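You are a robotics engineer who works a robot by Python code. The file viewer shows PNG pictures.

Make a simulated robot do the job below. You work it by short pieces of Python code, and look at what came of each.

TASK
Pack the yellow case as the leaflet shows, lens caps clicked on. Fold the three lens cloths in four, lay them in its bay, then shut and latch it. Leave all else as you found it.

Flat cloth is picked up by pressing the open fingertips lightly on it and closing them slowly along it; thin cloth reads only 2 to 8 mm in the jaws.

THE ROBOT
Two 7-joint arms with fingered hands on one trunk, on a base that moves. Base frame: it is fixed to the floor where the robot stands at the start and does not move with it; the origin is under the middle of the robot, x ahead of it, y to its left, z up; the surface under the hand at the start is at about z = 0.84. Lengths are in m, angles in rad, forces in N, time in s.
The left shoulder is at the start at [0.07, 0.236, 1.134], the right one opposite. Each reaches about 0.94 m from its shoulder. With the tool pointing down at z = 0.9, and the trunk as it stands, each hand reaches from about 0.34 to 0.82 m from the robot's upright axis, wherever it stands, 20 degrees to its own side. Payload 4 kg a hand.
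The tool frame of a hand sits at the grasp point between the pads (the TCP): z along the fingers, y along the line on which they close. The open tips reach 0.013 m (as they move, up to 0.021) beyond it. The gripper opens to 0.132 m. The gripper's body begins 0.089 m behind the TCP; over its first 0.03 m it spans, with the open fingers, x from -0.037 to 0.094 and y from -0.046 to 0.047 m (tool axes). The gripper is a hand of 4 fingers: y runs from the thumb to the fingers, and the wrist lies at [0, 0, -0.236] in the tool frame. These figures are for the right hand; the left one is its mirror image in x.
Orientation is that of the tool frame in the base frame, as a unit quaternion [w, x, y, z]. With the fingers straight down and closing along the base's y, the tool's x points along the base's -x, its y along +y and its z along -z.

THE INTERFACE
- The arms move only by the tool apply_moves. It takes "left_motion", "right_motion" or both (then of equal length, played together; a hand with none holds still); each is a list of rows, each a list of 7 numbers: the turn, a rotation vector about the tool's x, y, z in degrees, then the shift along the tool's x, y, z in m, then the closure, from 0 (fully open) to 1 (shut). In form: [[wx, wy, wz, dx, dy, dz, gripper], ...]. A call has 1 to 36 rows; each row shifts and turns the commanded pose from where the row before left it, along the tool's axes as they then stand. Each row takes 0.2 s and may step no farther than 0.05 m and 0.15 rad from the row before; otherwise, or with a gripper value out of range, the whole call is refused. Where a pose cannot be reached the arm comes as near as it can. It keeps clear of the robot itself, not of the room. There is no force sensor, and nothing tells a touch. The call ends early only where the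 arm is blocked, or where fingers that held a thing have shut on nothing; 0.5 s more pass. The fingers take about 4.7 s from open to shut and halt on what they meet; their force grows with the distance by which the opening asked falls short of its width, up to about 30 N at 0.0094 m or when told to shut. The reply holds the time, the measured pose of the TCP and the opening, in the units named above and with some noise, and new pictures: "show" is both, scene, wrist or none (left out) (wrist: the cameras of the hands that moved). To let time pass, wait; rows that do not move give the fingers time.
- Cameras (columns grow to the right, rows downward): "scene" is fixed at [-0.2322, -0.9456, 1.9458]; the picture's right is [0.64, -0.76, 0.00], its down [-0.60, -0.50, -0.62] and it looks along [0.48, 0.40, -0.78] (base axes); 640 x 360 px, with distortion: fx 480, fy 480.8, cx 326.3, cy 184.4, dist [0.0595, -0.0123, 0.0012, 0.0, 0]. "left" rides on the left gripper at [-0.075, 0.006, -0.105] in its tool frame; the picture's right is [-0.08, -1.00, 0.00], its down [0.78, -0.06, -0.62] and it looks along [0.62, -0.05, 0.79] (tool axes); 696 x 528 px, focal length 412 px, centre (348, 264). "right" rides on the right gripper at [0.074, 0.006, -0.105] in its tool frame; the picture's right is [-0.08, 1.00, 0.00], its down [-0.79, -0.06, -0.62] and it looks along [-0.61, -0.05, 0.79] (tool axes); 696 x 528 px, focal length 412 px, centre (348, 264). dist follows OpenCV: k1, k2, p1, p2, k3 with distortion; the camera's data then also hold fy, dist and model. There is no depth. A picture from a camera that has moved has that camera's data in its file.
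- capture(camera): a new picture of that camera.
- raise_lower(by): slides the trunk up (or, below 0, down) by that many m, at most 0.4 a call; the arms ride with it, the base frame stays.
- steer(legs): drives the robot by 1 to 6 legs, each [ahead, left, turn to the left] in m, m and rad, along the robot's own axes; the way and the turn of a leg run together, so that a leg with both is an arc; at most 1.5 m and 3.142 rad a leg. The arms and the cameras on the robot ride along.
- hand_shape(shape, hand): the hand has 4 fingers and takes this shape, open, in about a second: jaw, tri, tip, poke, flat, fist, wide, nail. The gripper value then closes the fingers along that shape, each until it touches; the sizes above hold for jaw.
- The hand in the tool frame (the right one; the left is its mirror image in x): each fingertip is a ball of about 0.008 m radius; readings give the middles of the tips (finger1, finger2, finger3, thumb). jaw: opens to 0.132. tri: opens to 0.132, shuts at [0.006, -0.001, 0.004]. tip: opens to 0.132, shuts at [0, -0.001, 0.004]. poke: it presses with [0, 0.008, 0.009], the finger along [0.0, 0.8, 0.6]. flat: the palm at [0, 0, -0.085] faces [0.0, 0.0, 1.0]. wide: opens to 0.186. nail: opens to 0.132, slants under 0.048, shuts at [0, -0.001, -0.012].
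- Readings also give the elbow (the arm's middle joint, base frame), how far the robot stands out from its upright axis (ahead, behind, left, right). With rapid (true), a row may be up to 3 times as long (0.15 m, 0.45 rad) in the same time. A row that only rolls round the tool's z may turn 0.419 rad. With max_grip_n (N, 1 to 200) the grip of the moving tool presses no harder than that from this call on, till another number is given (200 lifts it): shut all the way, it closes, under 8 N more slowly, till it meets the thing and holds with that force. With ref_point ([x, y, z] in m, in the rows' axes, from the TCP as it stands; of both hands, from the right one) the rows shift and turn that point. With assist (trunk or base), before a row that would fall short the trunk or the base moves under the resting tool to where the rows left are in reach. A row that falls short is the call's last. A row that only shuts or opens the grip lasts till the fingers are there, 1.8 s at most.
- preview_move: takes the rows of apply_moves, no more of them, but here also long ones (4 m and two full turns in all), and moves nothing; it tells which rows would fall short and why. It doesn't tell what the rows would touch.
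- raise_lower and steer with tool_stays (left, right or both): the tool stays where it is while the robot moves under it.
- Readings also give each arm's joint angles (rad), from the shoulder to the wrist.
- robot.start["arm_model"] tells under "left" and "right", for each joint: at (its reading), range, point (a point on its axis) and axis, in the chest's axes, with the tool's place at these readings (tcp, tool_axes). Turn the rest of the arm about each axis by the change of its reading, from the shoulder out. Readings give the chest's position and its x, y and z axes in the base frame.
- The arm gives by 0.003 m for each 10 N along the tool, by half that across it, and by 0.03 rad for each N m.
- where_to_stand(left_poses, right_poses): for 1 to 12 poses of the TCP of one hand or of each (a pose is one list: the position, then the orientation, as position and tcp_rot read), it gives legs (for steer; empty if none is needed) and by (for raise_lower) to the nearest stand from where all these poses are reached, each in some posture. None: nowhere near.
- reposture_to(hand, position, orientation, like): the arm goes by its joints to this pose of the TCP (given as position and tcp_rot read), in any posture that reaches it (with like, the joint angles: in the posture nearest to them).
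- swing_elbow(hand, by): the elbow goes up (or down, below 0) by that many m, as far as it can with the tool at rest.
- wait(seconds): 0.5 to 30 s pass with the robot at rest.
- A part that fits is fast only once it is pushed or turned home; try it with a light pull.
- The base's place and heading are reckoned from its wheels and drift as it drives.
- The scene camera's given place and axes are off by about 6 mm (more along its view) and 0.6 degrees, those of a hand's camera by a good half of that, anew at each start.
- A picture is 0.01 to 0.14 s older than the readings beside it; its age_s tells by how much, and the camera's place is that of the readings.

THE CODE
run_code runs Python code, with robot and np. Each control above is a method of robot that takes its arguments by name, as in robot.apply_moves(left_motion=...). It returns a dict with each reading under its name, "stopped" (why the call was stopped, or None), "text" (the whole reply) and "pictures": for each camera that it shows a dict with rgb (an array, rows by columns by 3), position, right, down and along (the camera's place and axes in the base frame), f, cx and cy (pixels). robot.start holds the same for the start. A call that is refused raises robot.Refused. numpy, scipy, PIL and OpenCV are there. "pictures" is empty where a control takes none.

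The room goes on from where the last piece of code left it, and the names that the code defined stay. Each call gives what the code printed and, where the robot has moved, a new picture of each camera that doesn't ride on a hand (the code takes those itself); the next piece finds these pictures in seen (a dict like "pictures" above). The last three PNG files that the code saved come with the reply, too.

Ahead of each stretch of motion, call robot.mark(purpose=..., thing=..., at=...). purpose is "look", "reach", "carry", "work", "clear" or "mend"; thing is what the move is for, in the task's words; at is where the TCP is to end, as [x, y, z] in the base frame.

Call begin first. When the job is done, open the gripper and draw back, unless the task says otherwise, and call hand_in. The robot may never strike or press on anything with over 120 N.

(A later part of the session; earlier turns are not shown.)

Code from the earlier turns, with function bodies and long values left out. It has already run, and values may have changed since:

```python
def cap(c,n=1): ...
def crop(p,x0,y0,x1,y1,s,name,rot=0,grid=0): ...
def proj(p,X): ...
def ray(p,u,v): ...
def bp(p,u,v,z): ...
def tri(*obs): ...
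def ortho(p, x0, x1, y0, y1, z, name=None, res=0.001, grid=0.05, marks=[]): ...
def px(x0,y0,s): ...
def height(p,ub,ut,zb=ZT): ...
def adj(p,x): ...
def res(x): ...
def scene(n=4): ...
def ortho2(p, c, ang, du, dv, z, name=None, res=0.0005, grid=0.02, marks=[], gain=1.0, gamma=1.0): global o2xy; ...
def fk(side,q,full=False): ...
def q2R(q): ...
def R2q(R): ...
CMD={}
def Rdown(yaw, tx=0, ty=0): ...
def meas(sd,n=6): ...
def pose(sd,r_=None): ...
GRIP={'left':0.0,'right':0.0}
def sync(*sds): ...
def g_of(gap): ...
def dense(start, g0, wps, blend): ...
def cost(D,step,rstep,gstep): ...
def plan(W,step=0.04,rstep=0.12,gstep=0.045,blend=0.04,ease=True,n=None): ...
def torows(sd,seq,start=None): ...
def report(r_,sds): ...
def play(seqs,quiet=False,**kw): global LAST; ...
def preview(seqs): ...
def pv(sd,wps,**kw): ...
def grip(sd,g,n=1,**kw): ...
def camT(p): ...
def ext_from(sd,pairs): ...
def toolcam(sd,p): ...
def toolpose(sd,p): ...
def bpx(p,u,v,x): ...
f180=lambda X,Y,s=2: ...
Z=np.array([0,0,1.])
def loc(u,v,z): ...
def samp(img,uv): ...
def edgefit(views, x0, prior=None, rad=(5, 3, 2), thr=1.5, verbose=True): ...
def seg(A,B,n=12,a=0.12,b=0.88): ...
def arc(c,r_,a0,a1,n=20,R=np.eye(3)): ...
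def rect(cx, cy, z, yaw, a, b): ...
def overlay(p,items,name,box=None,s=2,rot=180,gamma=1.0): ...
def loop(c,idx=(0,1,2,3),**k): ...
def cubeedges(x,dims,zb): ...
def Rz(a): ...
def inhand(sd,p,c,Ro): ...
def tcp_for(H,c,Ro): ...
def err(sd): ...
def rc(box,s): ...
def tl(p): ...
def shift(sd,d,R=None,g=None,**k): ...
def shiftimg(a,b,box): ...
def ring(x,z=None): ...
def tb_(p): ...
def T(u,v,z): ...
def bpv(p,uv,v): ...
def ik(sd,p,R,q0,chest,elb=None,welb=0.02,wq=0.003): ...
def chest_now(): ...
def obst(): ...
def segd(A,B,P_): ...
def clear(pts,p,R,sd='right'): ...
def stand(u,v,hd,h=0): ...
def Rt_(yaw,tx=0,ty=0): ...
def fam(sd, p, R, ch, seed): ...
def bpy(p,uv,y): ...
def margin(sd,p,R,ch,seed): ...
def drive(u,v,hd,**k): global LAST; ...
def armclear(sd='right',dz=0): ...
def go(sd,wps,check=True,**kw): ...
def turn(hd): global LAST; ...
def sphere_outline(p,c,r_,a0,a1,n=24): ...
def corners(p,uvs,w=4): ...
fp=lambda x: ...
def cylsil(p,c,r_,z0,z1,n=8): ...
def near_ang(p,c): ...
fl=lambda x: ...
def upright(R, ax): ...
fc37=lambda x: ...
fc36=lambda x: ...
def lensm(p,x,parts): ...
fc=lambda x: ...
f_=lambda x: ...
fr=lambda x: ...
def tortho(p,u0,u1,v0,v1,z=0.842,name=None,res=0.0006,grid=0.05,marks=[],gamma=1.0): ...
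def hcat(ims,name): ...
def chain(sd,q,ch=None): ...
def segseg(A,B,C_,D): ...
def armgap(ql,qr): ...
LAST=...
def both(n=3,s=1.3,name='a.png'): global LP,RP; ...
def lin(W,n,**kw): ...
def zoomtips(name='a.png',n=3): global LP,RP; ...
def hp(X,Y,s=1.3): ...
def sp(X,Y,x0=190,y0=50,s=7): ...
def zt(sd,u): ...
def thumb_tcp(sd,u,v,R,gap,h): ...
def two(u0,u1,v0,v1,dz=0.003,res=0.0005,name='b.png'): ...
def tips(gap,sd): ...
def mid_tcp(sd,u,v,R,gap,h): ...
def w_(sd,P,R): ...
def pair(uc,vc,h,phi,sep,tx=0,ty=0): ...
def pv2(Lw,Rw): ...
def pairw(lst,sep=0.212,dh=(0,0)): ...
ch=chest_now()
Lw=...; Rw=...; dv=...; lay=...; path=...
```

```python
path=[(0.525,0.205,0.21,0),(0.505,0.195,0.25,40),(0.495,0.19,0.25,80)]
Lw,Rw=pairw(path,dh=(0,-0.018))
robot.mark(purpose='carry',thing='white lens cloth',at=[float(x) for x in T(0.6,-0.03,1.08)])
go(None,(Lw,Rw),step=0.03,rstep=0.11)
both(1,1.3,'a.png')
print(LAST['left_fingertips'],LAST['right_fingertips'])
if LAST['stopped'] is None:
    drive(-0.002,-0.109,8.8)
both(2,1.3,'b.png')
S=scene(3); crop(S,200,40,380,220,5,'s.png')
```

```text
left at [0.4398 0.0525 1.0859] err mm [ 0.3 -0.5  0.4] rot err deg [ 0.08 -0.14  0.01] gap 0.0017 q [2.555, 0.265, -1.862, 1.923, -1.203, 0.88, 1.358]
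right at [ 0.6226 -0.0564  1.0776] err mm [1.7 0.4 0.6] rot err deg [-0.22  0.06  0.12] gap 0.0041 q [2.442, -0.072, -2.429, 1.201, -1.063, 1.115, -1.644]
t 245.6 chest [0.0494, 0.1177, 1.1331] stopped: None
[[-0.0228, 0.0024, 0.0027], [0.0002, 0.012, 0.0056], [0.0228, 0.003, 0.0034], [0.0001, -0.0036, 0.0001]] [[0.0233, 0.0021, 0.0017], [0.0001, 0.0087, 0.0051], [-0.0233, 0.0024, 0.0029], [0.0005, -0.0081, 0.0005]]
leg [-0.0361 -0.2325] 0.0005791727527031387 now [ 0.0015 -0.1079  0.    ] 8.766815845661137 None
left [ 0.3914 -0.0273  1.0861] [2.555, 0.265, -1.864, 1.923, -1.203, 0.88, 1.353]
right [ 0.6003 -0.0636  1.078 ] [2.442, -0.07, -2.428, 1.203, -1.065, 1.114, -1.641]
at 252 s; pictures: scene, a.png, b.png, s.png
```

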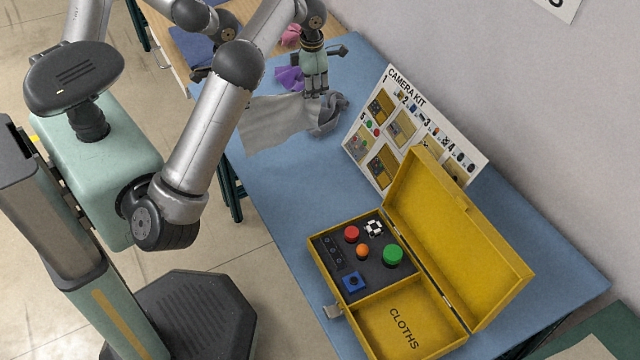

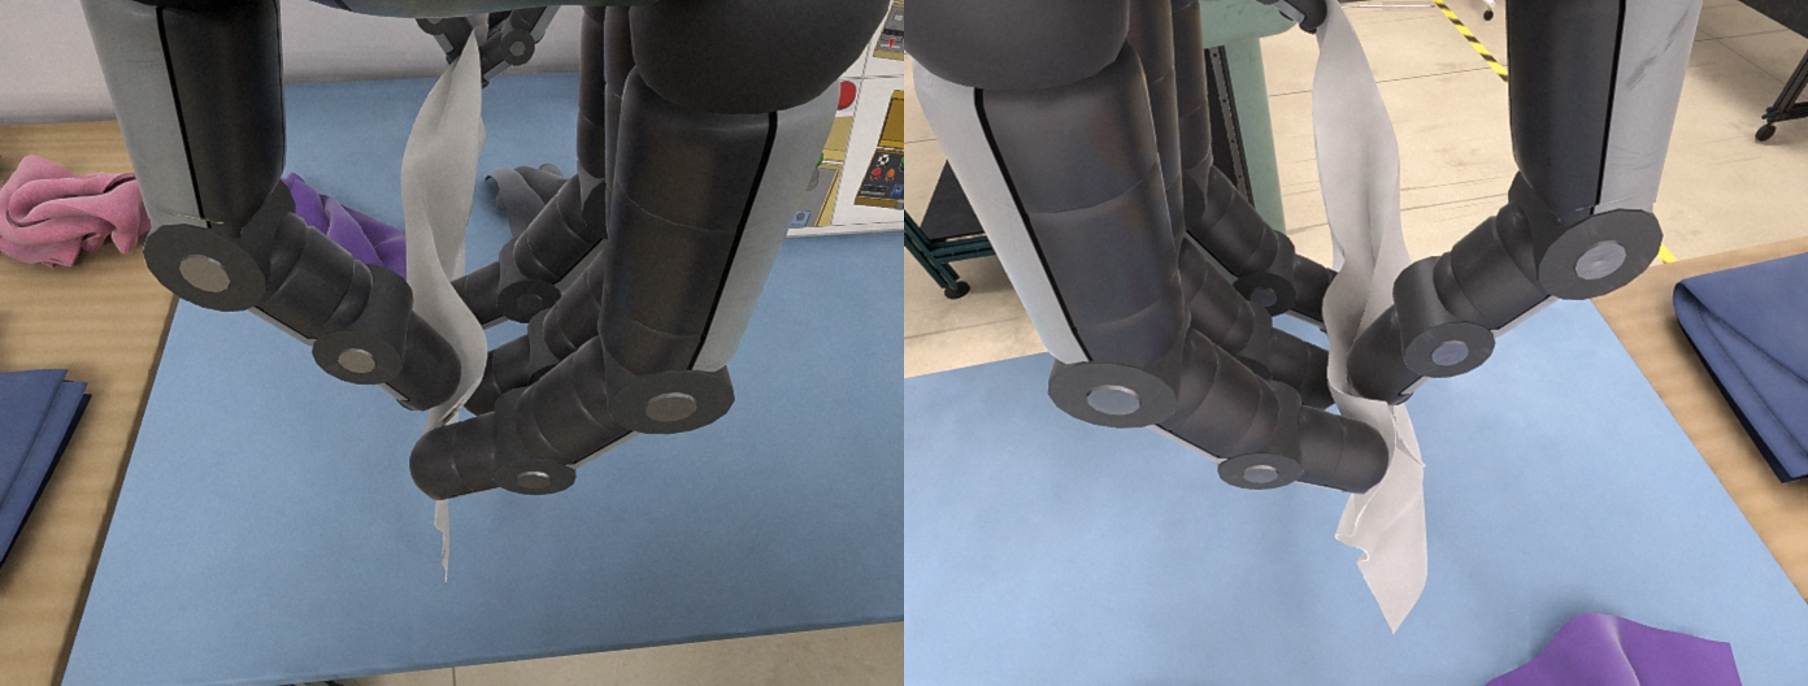

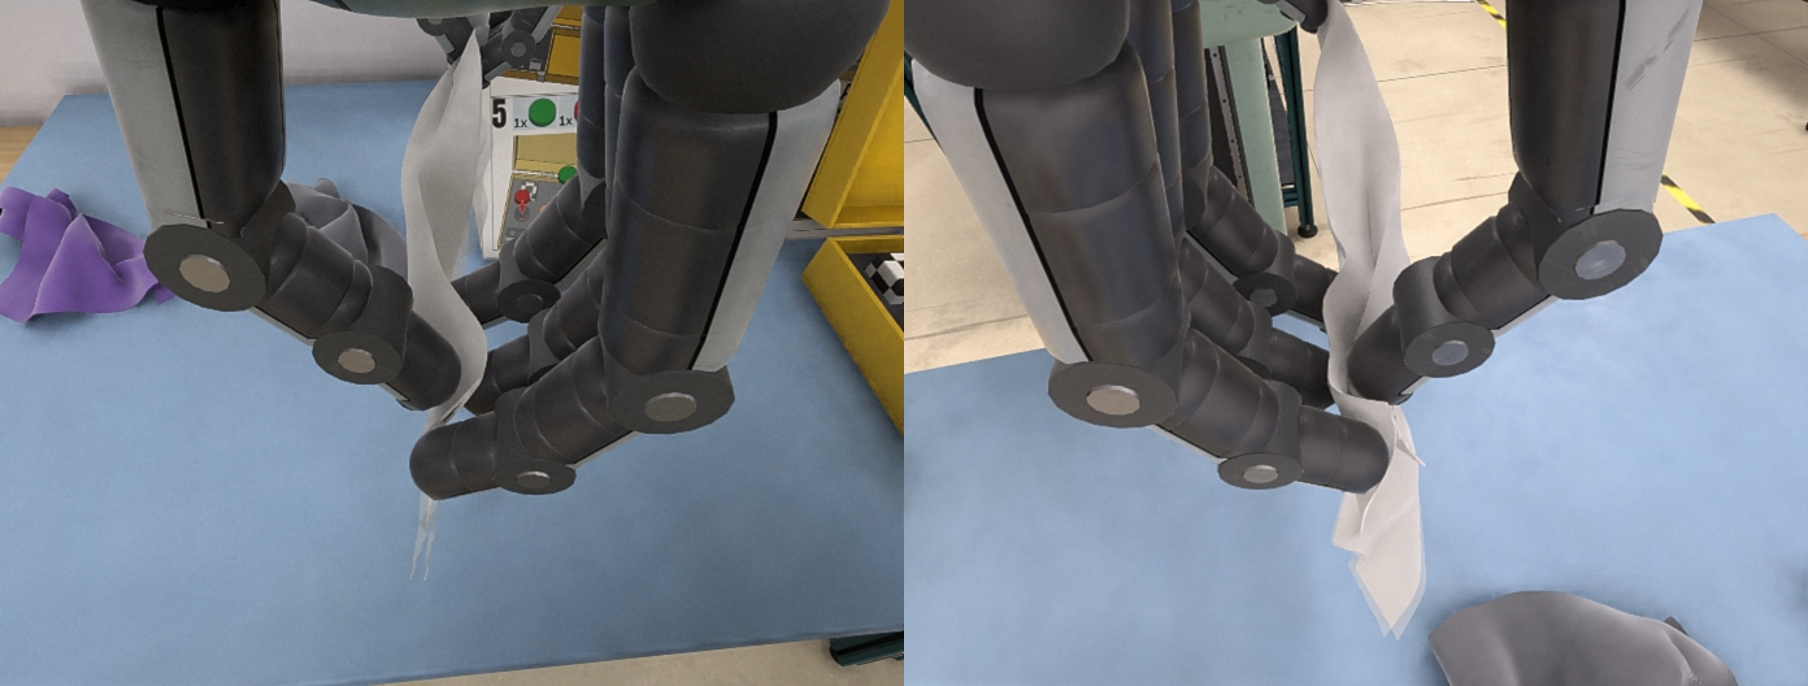

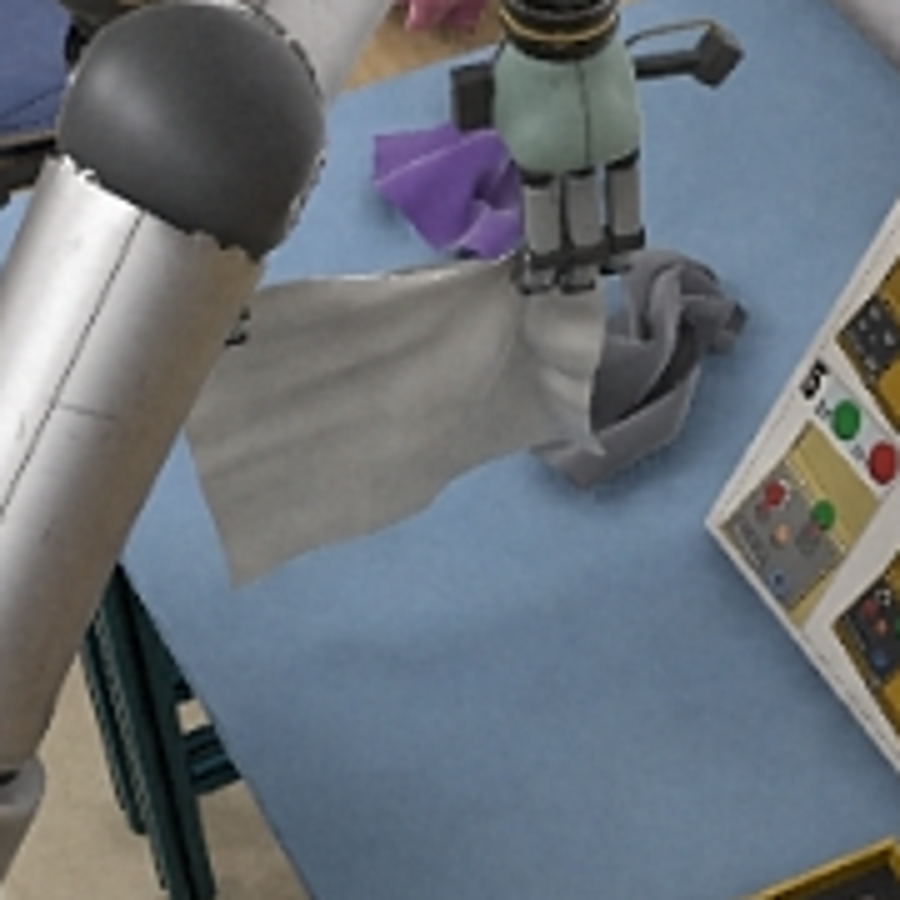

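```python
def trit(*o):
    r_=tri(*o); return np.round(tb_(r_[0]),4), np.round(r_[1],4)
print(trit(hp(420,580),sp(235,588,200,40,5)))
print(trit(hp(1392,637),sp(598,455,200,40,5)))
print(trit(hp(1392,637),sp(590,400,200,40,5)))
print(tb_(pose('left')[0]),tb_(pose('right')[0]))
```

```text
(array([ 0.4023, -0.0087,  0.8655]), array([0.0027, 0.0027]))
(array([ 0.6318, -0.0541,  0.9113]), array([0.0024, 0.0024]))
(array([ 0.6329, -0.0543,  0.9546]), array([0.0088, 0.0088]))
[ 0.3914 -0.0273  1.0861] [ 0.6003 -0.0636  1.078 ]
at 252 s; pictures: none, as the robot has not moved
```

```python
R90=Rt_(180)
def H(sd,u,v,h,R=None,g=None): return (T(u,v,zt(sd,u)+h),R,g)
Lw=[H('left',0.398,-0.030,0.225,R90),H('left',0.400,-0.10,0.16),H('left',0.402,-0.205,0.085),H('left',0.402,-0.245,0.075)]
Rw=[H('right',0.606,-0.040,0.178,R90),H('right',0.608,-0.09,0.125),H('right',0.610,-0.168,0.055),H('right',0.610,-0.205,0.045)]
robot.mark(purpose='work',thing='white lens cloth',at=[float(x) for x in Rw[-1][0]])
go(None,(Lw,Rw),step=0.02)
both(2,1.3,'a.png')
S=scene(3); tortho(S,0.33,0.72,-0.33,0.06,0.843,'s.png',0.0005)
```

```text
left at [ 0.2863 -0.3739  0.9105] err mm [ 0.1 -0.1 -0.2] rot err deg [-0.23  0.04  0.23] gap 0.0014 q [2.149, -0.346, -1.817, 1.525, -1.129, 0.555, 1.775]
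right at [ 0.4943 -0.4113  0.8895] err mm [-0.3  0.4 -0.6] rot err deg [-0.09  0.13  0.12] gap 0.0041 q [2.115, 0.426, -2.241, 1.573, -1.145, 0.485, -1.902]
t 256.7 chest [-0.036, -0.1031, 1.1323] stopped: None
at 257 s; pictures: scene, a.png, s.png
```

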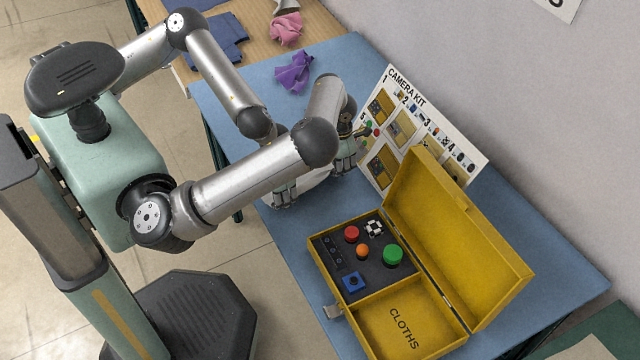

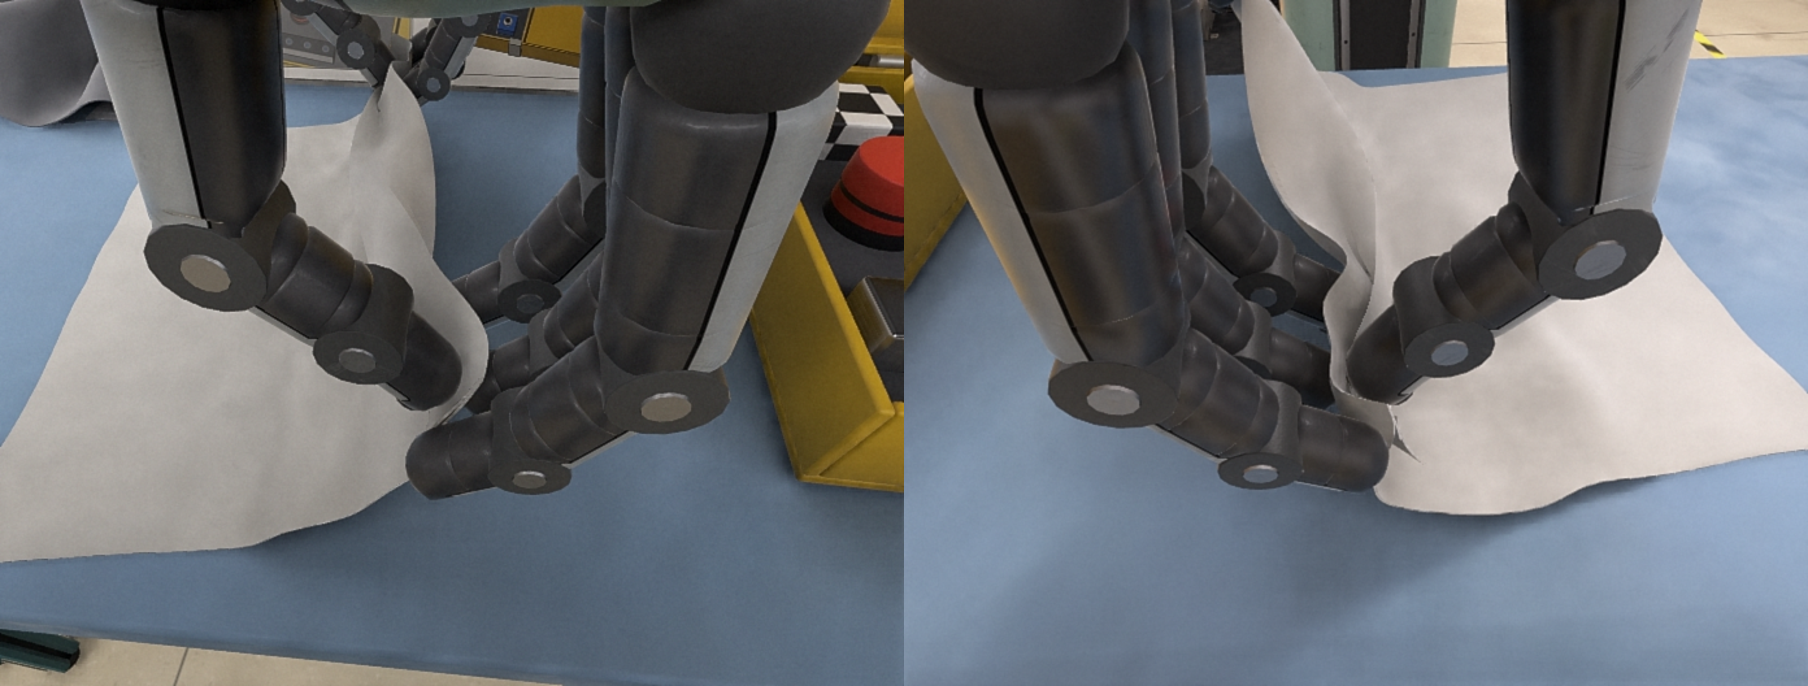

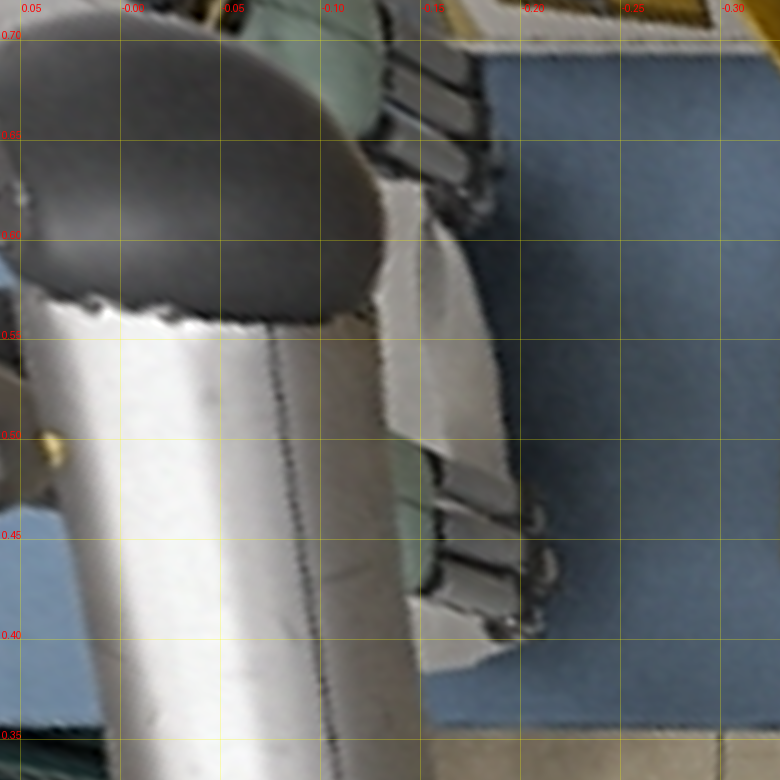

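```python
two(0.34,0.70,-0.30,0.02,res=0.0004,dz=0.001)
```

```text
at 257 s; pictures: b.png
```

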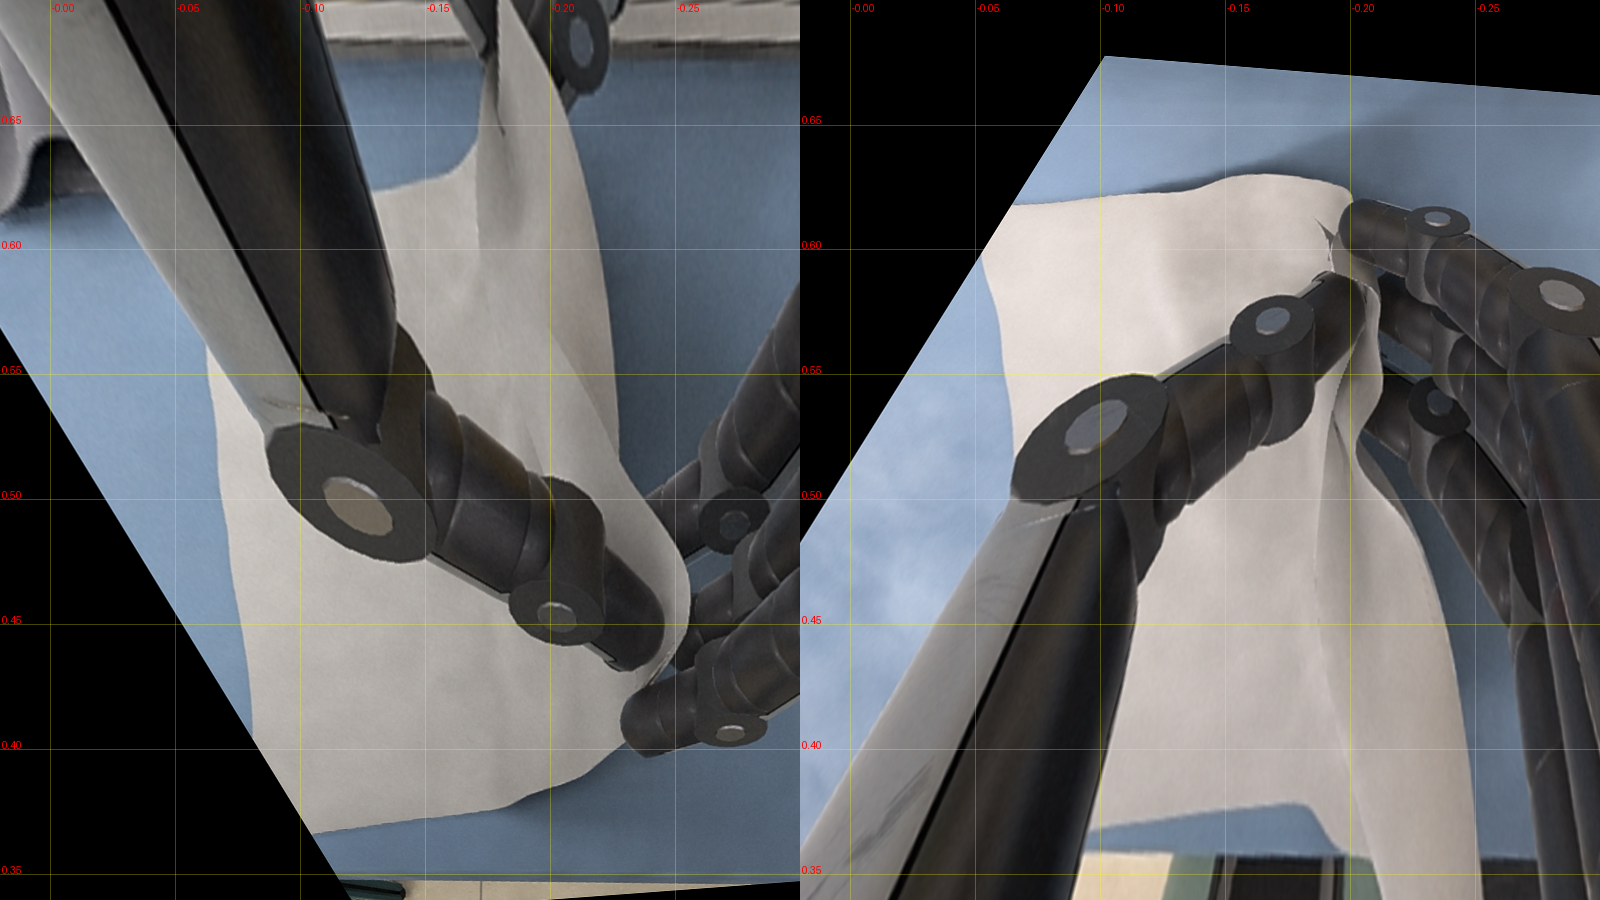

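```python
R98=Rt_(188,tx=-0.7)
Lw=[H('left',0.406,-0.258,0.040,R98),H('left',0.404,-0.235,0.062),H('left',0.400,-0.200,0.070),H('left',0.395,-0.160,0.045),H('left',0.393,-0.143,0.018)]
Rw=[H('right',0.616,-0.210,0.027,R98),H('right',0.615,-0.197,0.040),H('right',0.612,-0.175,0.046),H('right',0.609,-0.150,0.034),H('right',0.608,-0.140,0.018)]
robot.mark(purpose='work',thing='white lens cloth',at=[float(x) for x in Rw[-1][0]])
go(None,(Lw,Rw),step=0.016,blend=0.012)
both(2,1.3,'a.png')
two(0.34,0.70,-0.30,0.02,res=0.0004,dz=0.001)
```

```text
left at [ 0.3156 -0.2754  0.8531] err mm [ 0.9  0.  -0.5] rot err deg [ 0.02  0.08 -0.1 ] gap 0.0014 q [1.984, -0.07, -1.854, 1.859, -1.145, 0.3, 1.925]
right at [ 0.5162 -0.3498  0.863 ] err mm [-0.   0.6 -0.1] rot err deg [ 0.1  -0.16 -0.1 ] gap 0.0041 q [2.007, 0.284, -2.166, 1.47, -1.161, 0.456, -1.977]
t 260.2 chest [-0.0357, -0.1024, 1.1331] stopped: None
at 260 s; pictures: scene, a.png, b.png
```

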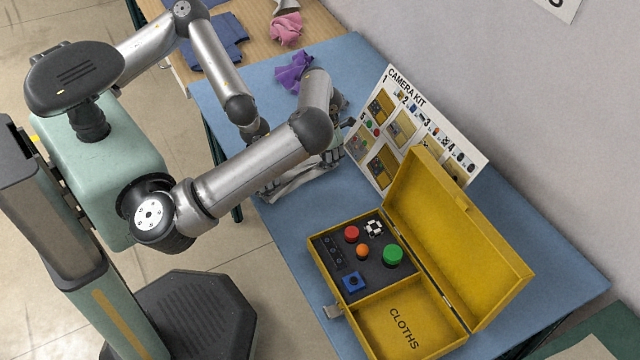

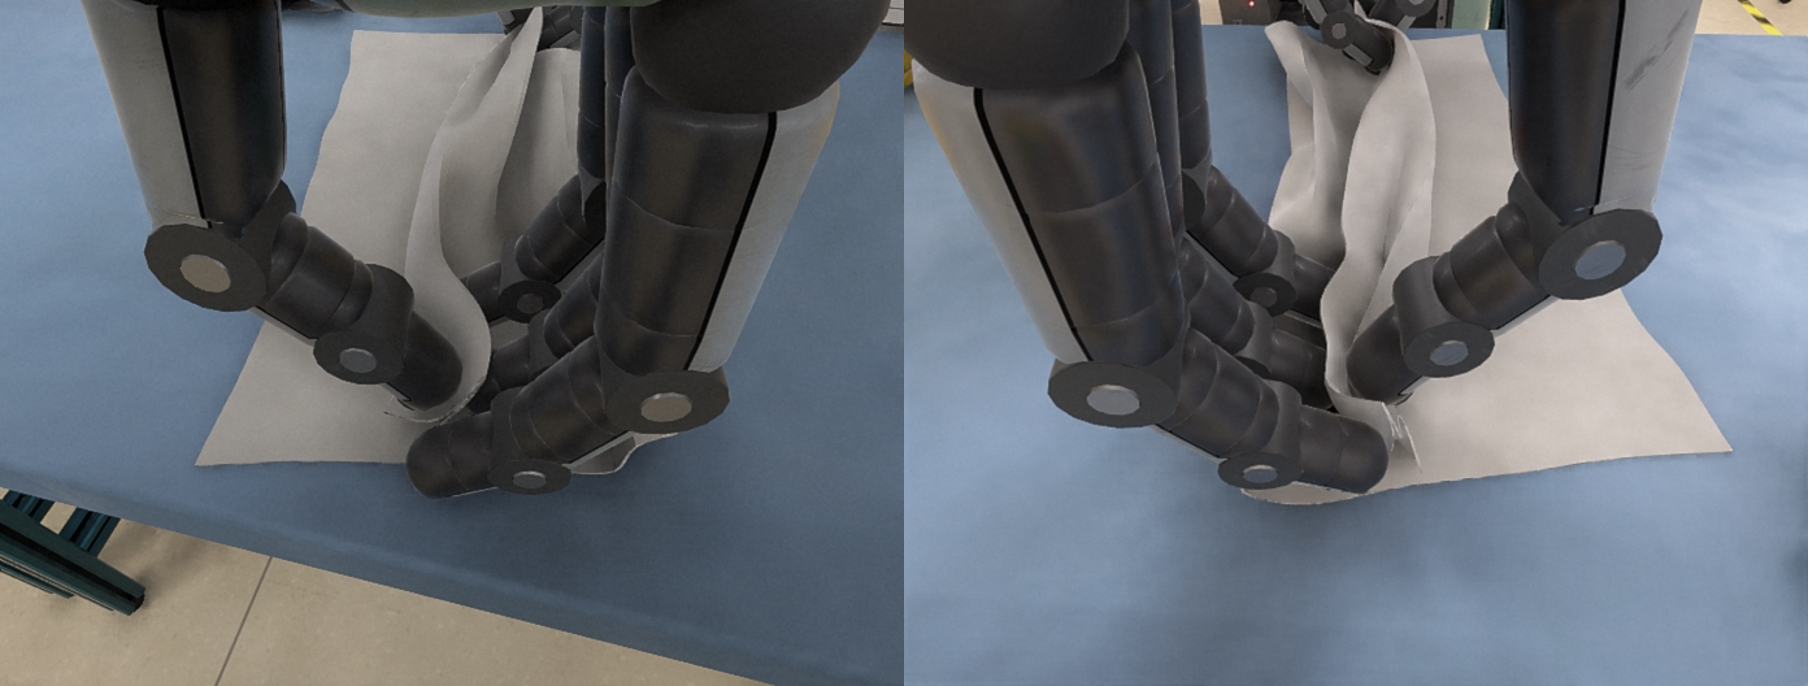

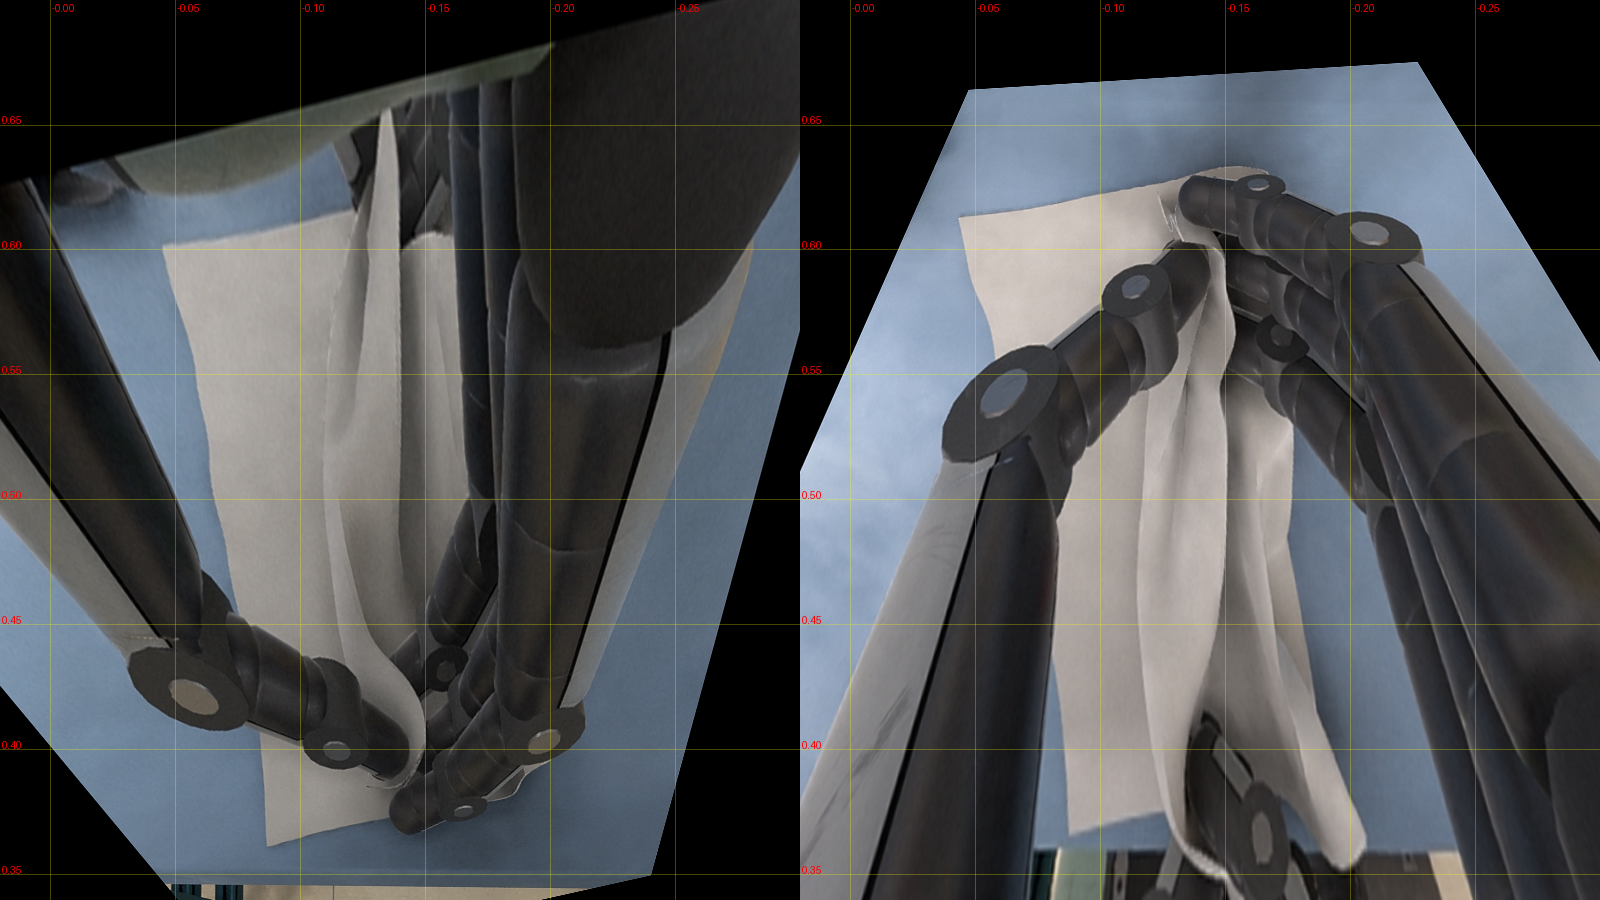

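```python
R98=Rt_(188,tx=0.5)
lin({'left':H('left',0.393,-0.140,0.0115,R98),'right':H('right',0.607,-0.137,0.0105,R98)},2)
print(LAST['left_fingertips'],LAST['right_fingertips'])
zoomtips()
```

```text
left at [ 0.3155 -0.2747  0.8514] err mm [-0.3 -2.1  4.3] rot err deg [-0.49  0.11  0.01] gap 0.0023 q [1.983, -0.079, -1.859, 1.847, -1.152, 0.305, 1.918]
right at [ 0.516  -0.3468  0.8575] err mm [-0.4  0.4  1.9] rot err deg [ 0.08  0.05 -0.1 ] gap 0.0041 q [1.991, 0.297, -2.159, 1.477, -1.14, 0.44, -1.97]
t 261.2 chest [-0.0372, -0.1025, 1.1333] stopped: None
[[-0.0228, 0.0024, 0.0027], [-0.0002, 0.013, 0.0054], [0.0229, 0.0042, 0.0029], [0.0003, -0.0034, -0.0001]] [[0.0233, 0.0021, 0.0017], [0.0001, 0.0087, 0.0051], [-0.0233, 0.0024, 0.0029], [0.0005, -0.0081, 0.0005]]
at 261 s; pictures: scene, a.png
```

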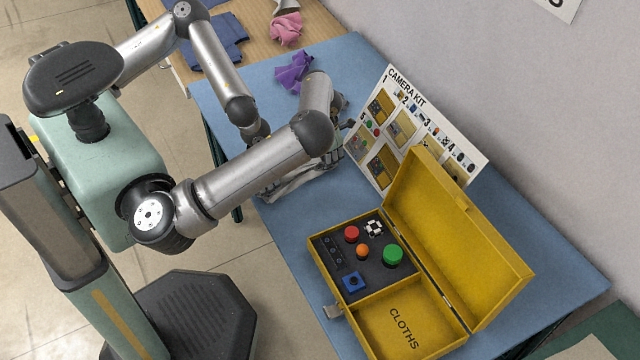

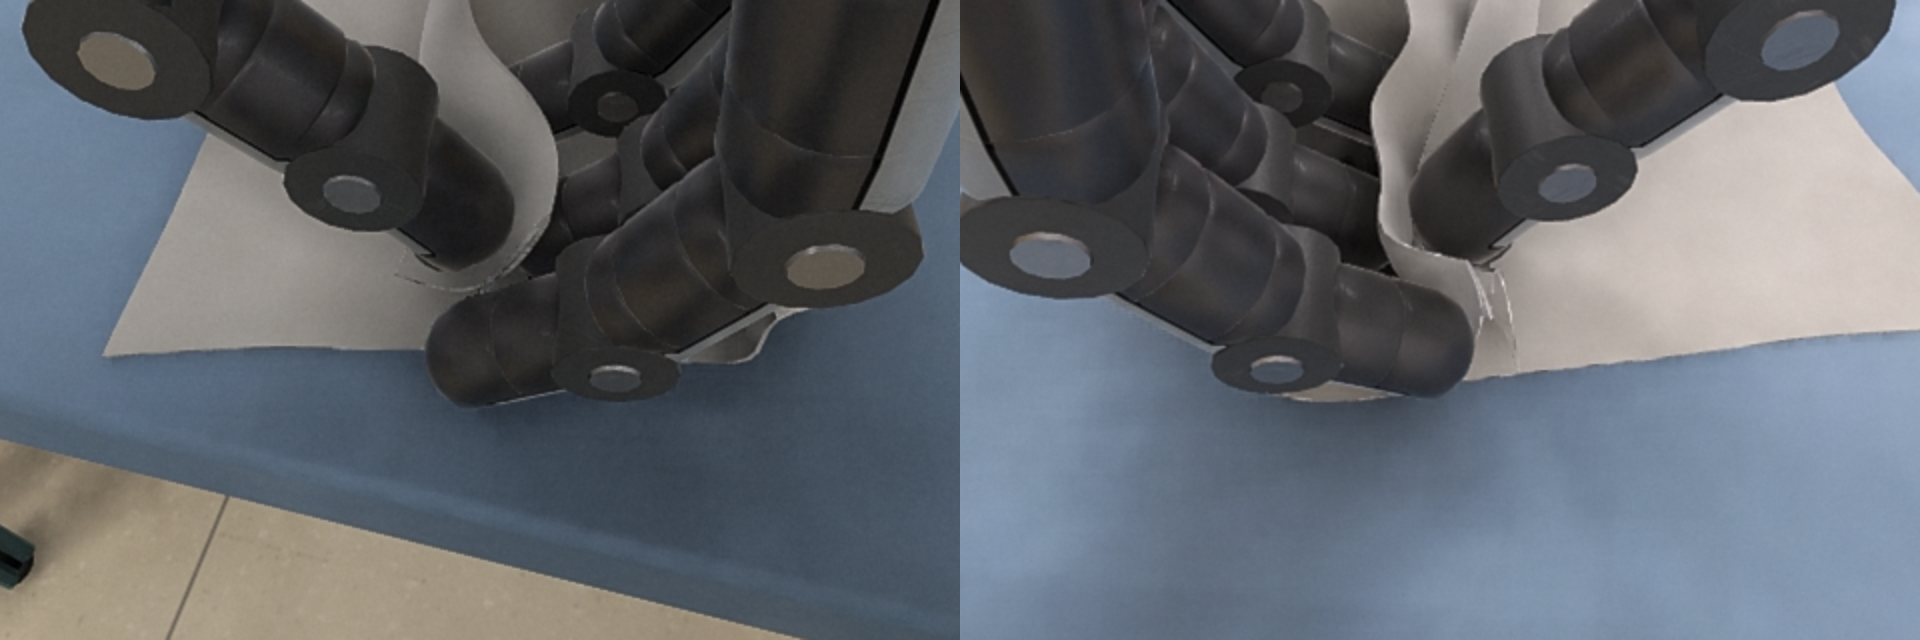

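```python
def spread(goal,n,lag=2,dz={},**kw):
    # open with the fingers staying put; goal: sd->gap
    seqs={}
    for sd,g1 in goal.items():
        p0,R0=CMD[sd]; y0=LAST[sd+'_fingertips'][1][1]; g0=max(0.0,(1-GRIP[sd])*0.132)
        seqs[sd]=[]
        for k in range(1,n+lag+1):
            g=g0+(g1-g0)*min(1,k/n); gl=g0+(g1-g0)*np.clip((k-lag)/n,0,1)
            y=max(y0,gl/2+0.008)
            seqs[sd].append((p0-R0[:,1]*(y-y0)*np.array([1,1,0])+dz.get(sd,0)*min(1,k/2)*Z,R0,float(g_of(g))))
    return play(seqs,**kw)
spread({'left':0.026,'right':0.034},6,dz={'left':0.003,'right':0.0003},max_grip_n=30)
print(LAST['left_fingertips'],LAST['right_fingertips'])
both(2,1.3,'a.png')
```

```text
left at [ 0.3175 -0.266   0.8504] err mm [-0.1 -1.1  0.3] rot err deg [-0.15  0.07  0.01] gap 0.022 q [1.983, -0.058, -1.861, 1.873, -1.155, 0.298, 1.92]
right at [ 0.5206 -0.3317  0.8572] err mm [ 0.5 -0.3  1.3] rot err deg [-0.03  0.06 -0.1 ] gap 0.0325 q [1.984, 0.26, -2.147, 1.456, -1.145, 0.445, -1.953]
t 263.3 chest [-0.0361, -0.1028, 1.133] stopped: None
[[-0.0227, 0.0148, 0.0043], [-0.0002, 0.018, 0.0027], [0.0223, 0.016, 0.0041], [0.0005, -0.0135, -0.0004]] [[0.0233, 0.0239, 0.0041], [-0.0003, 0.0247, 0.0036], [-0.0232, 0.0228, 0.0034], [0.0003, -0.0186, 0.0011]]
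at 264 s; pictures: scene, a.png
```

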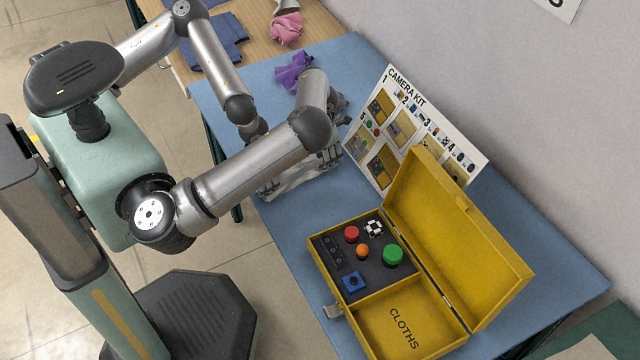

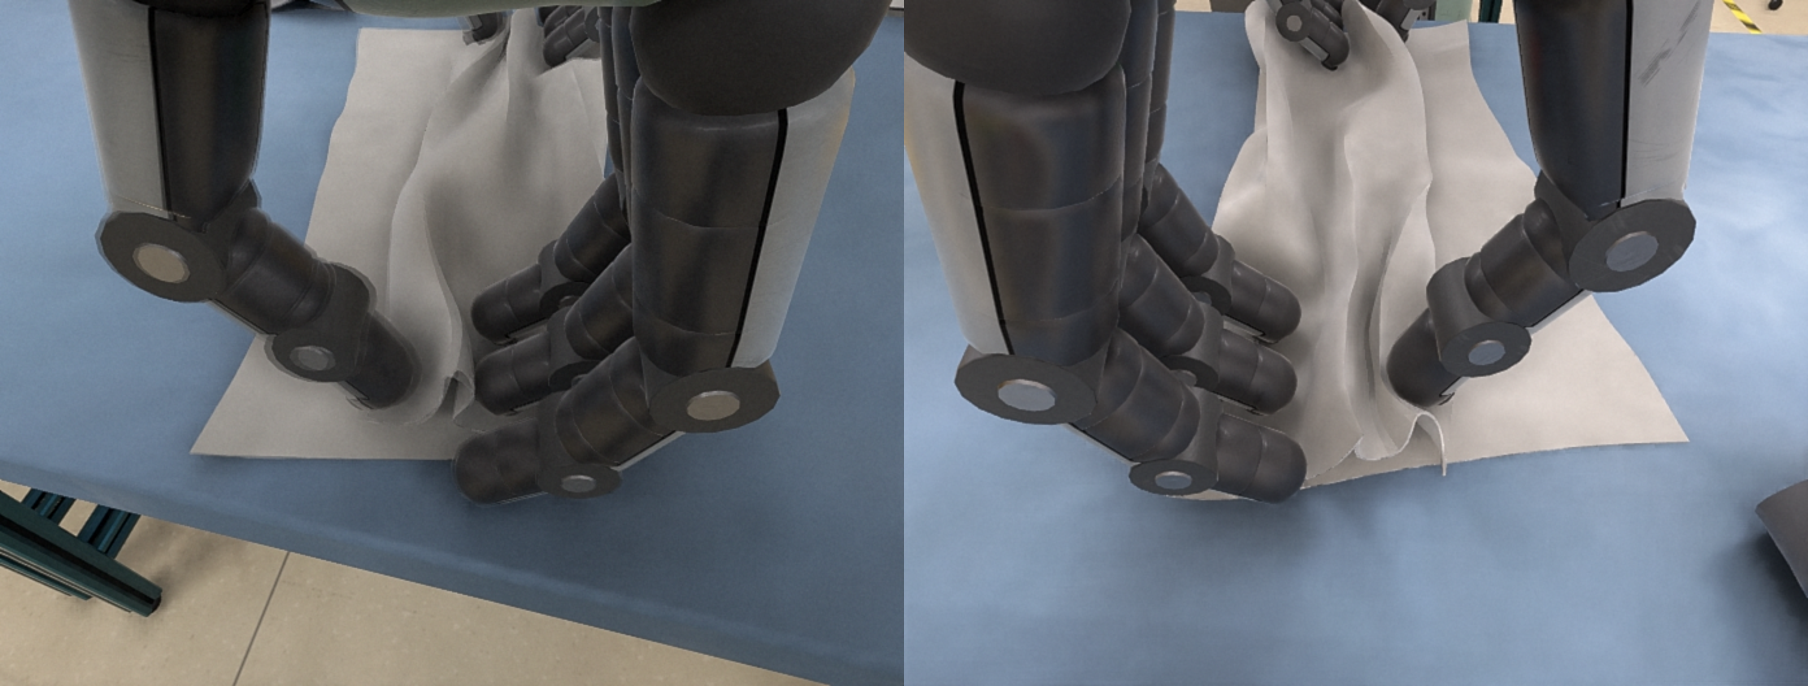

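```python
Rd=Rt_(188,tx=-13); gp=0.045
Lw=[(CMD['left'][0]+0.014*Z,None,g_of(0.036)),(thumb_tcp('left',0.389,-0.118,Rd,gp,0.028),Rd,g_of(gp))]
Rw=[(CMD['right'][0]+0.014*Z,None,g_of(0.040)),(thumb_tcp('right',0.603,-0.10,Rd,gp,0.026),Rd,g_of(gp))]
robot.mark(purpose='reach',thing='white lens cloth',at=[float(x) for x in Rw[-1][0]])
go(None,(Lw,Rw),step=0.012,blend=0.008)
print(LAST['left_fingertips'],LAST['right_fingertips'])
both(2,1.3,'a.png')
two(0.34,0.66,-0.25,0.0,res=0.0003,dz=0.003)
```

```text
left at [ 0.3137 -0.2791  0.8808] err mm [ 0.5  0.7 -0.4] rot err deg [-0.28  0.16 -0.12] gap 0.0432 q [1.969, 0.129, -1.789, 2.011, -1.03, 0.206, 1.929]
right at [ 0.5192 -0.3398  0.8906] err mm [0.  0.6 0.7] rot err deg [-0.06  0.02 -0.13] gap 0.0455 q [2.056, 0.063, -2.224, 1.339, -1.321, 0.524, -1.995]
t 265.8 chest [-0.0353, -0.1019, 1.1321] stopped: None
[[-0.0226, 0.03, 0.0046], [-0.0004, 0.0302, 0.0048], [0.0229, 0.0293, 0.0065], [0.0001, -0.0305, 0.0036]] [[0.0228, 0.0299, 0.0045], [0.001, 0.0301, 0.0052], [-0.0233, 0.0297, 0.0049], [-0.0004, -0.0316, 0.0027]]
at 266 s; pictures: scene, a.png, b.png
```

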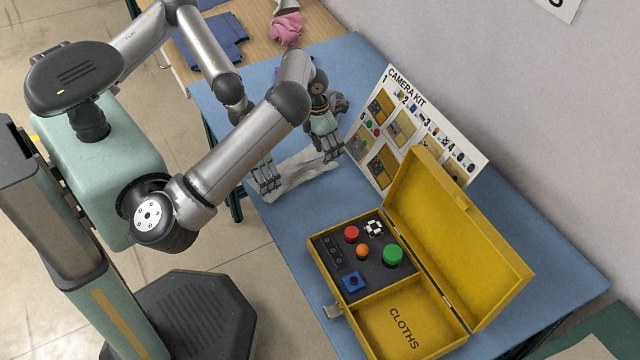

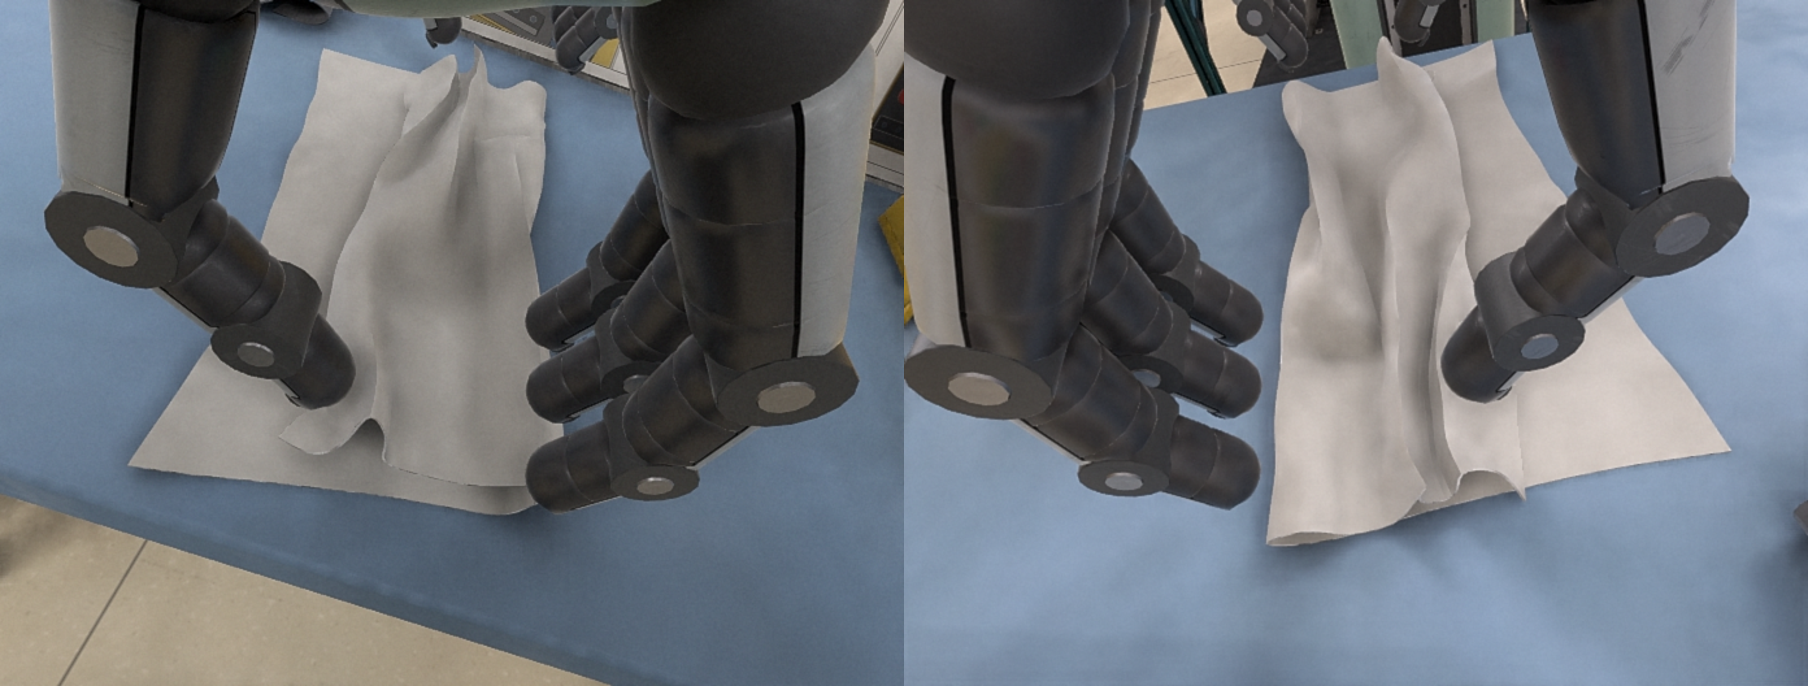

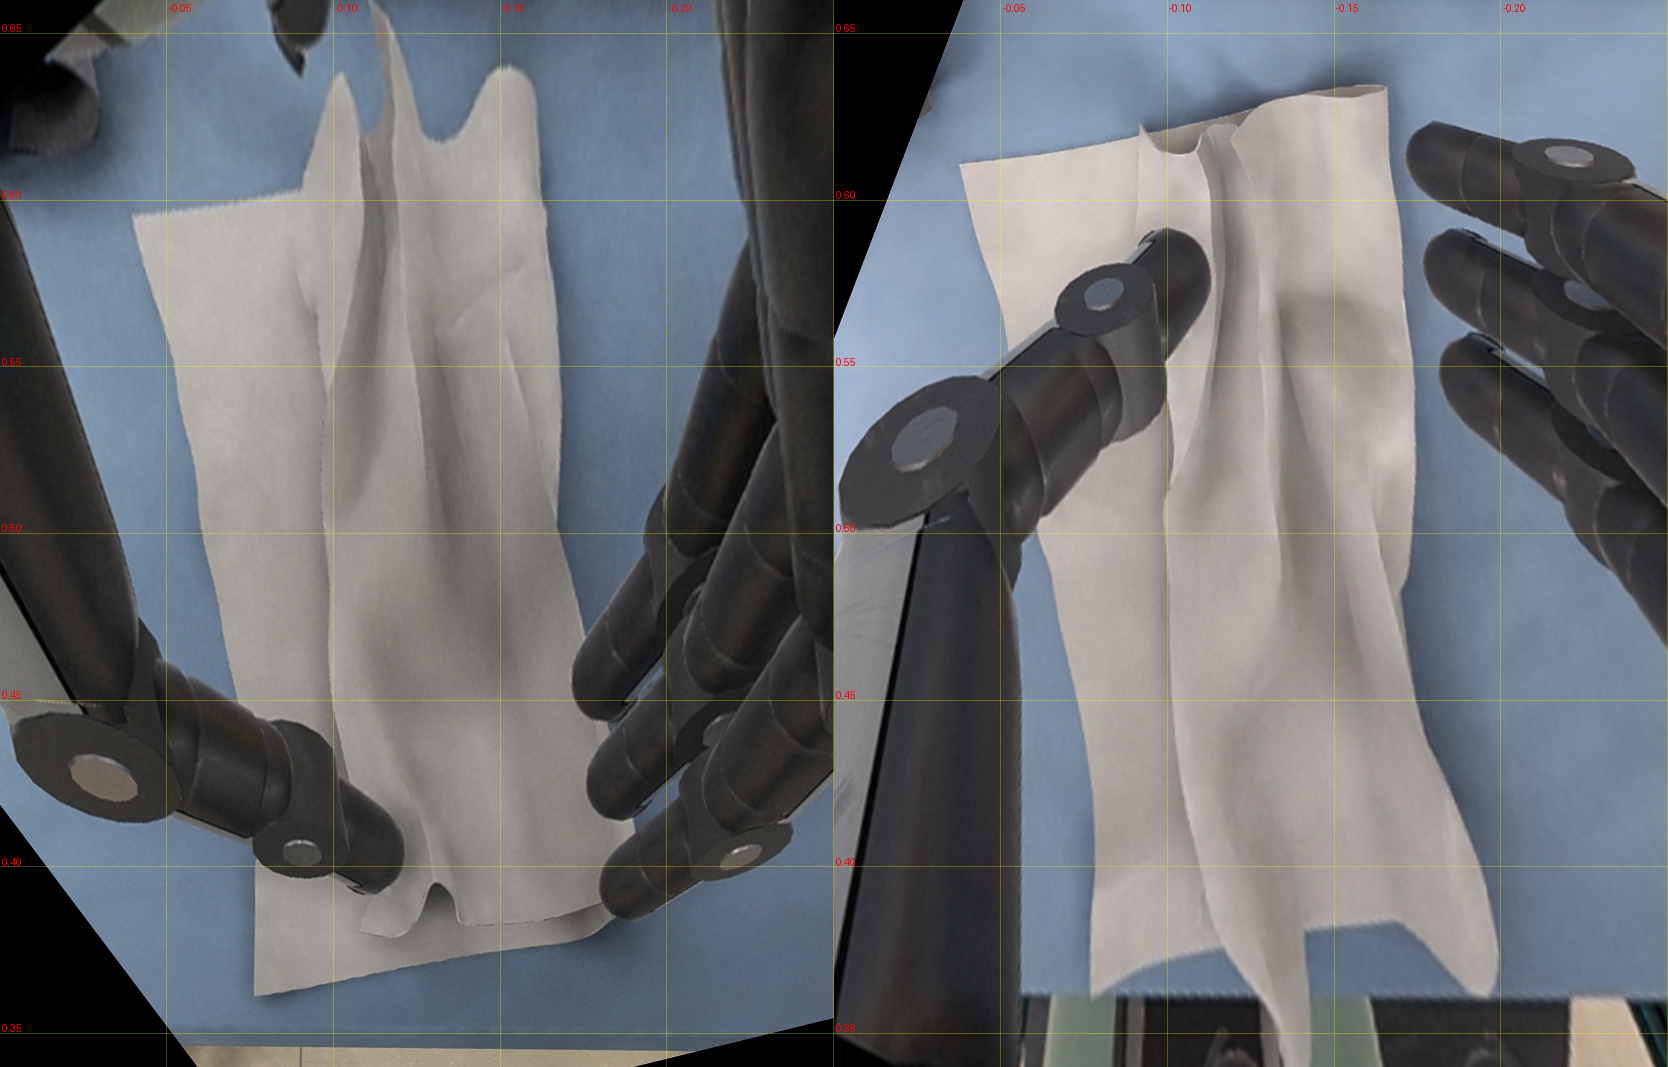

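```python
hL,hR=0.0060,0.0018
Lw=[(thumb_tcp('left',0.392,-0.116,Rd,gp,0.018),None,None),(thumb_tcp('left',0.392,-0.115,Rd,gp,hL),None,None),(thumb_tcp('left',0.387,-0.101,Rd,gp,hL),None,None)]
Rw=[(thumb_tcp('right',0.598,-0.096,Rd,gp,0.016),None,None),(thumb_tcp('right',0.598,-0.096,Rd,gp,hR),None,None),(thumb_tcp('right',0.595,-0.079,Rd,gp,hR),None,None)]
robot.mark(purpose='work',thing='white lens cloth',at=[float(x) for x in Rw[-1][0]])
go(None,(Lw,Rw),step=0.007,blend=0.002)
for sd in ['left','right']:
    p,R=pose(sd); print(sd,tb_(p+R@np.array(LAST[sd+'_fingertips'][3])))
both(2,1.3,'a.png')
two(0.34,0.66,-0.25,0.0,res=0.0004,dz=0.003)
```

```text
left at [ 0.3179 -0.2628  0.8592] err mm [0.4 0.4 0. ] rot err deg [-0.15  0.26 -0.11] gap 0.0435 q [1.93, 0.164, -1.824, 2.044, -1.019, 0.152, 1.904]
right at [ 0.5197 -0.3176  0.8659] err mm [0.4 0.3 0.3] rot err deg [-0.06  0.02 -0.13] gap 0.0461 q [2.005, 0.021, -2.215, 1.318, -1.304, 0.497, -1.95]
t 267.9 chest [-0.0355, -0.1019, 1.1321] stopped: None
left [ 0.3878 -0.1012  0.8489]
right [ 0.5947 -0.0784  0.8561]
at 268 s; pictures: scene, a.png, b.png
```

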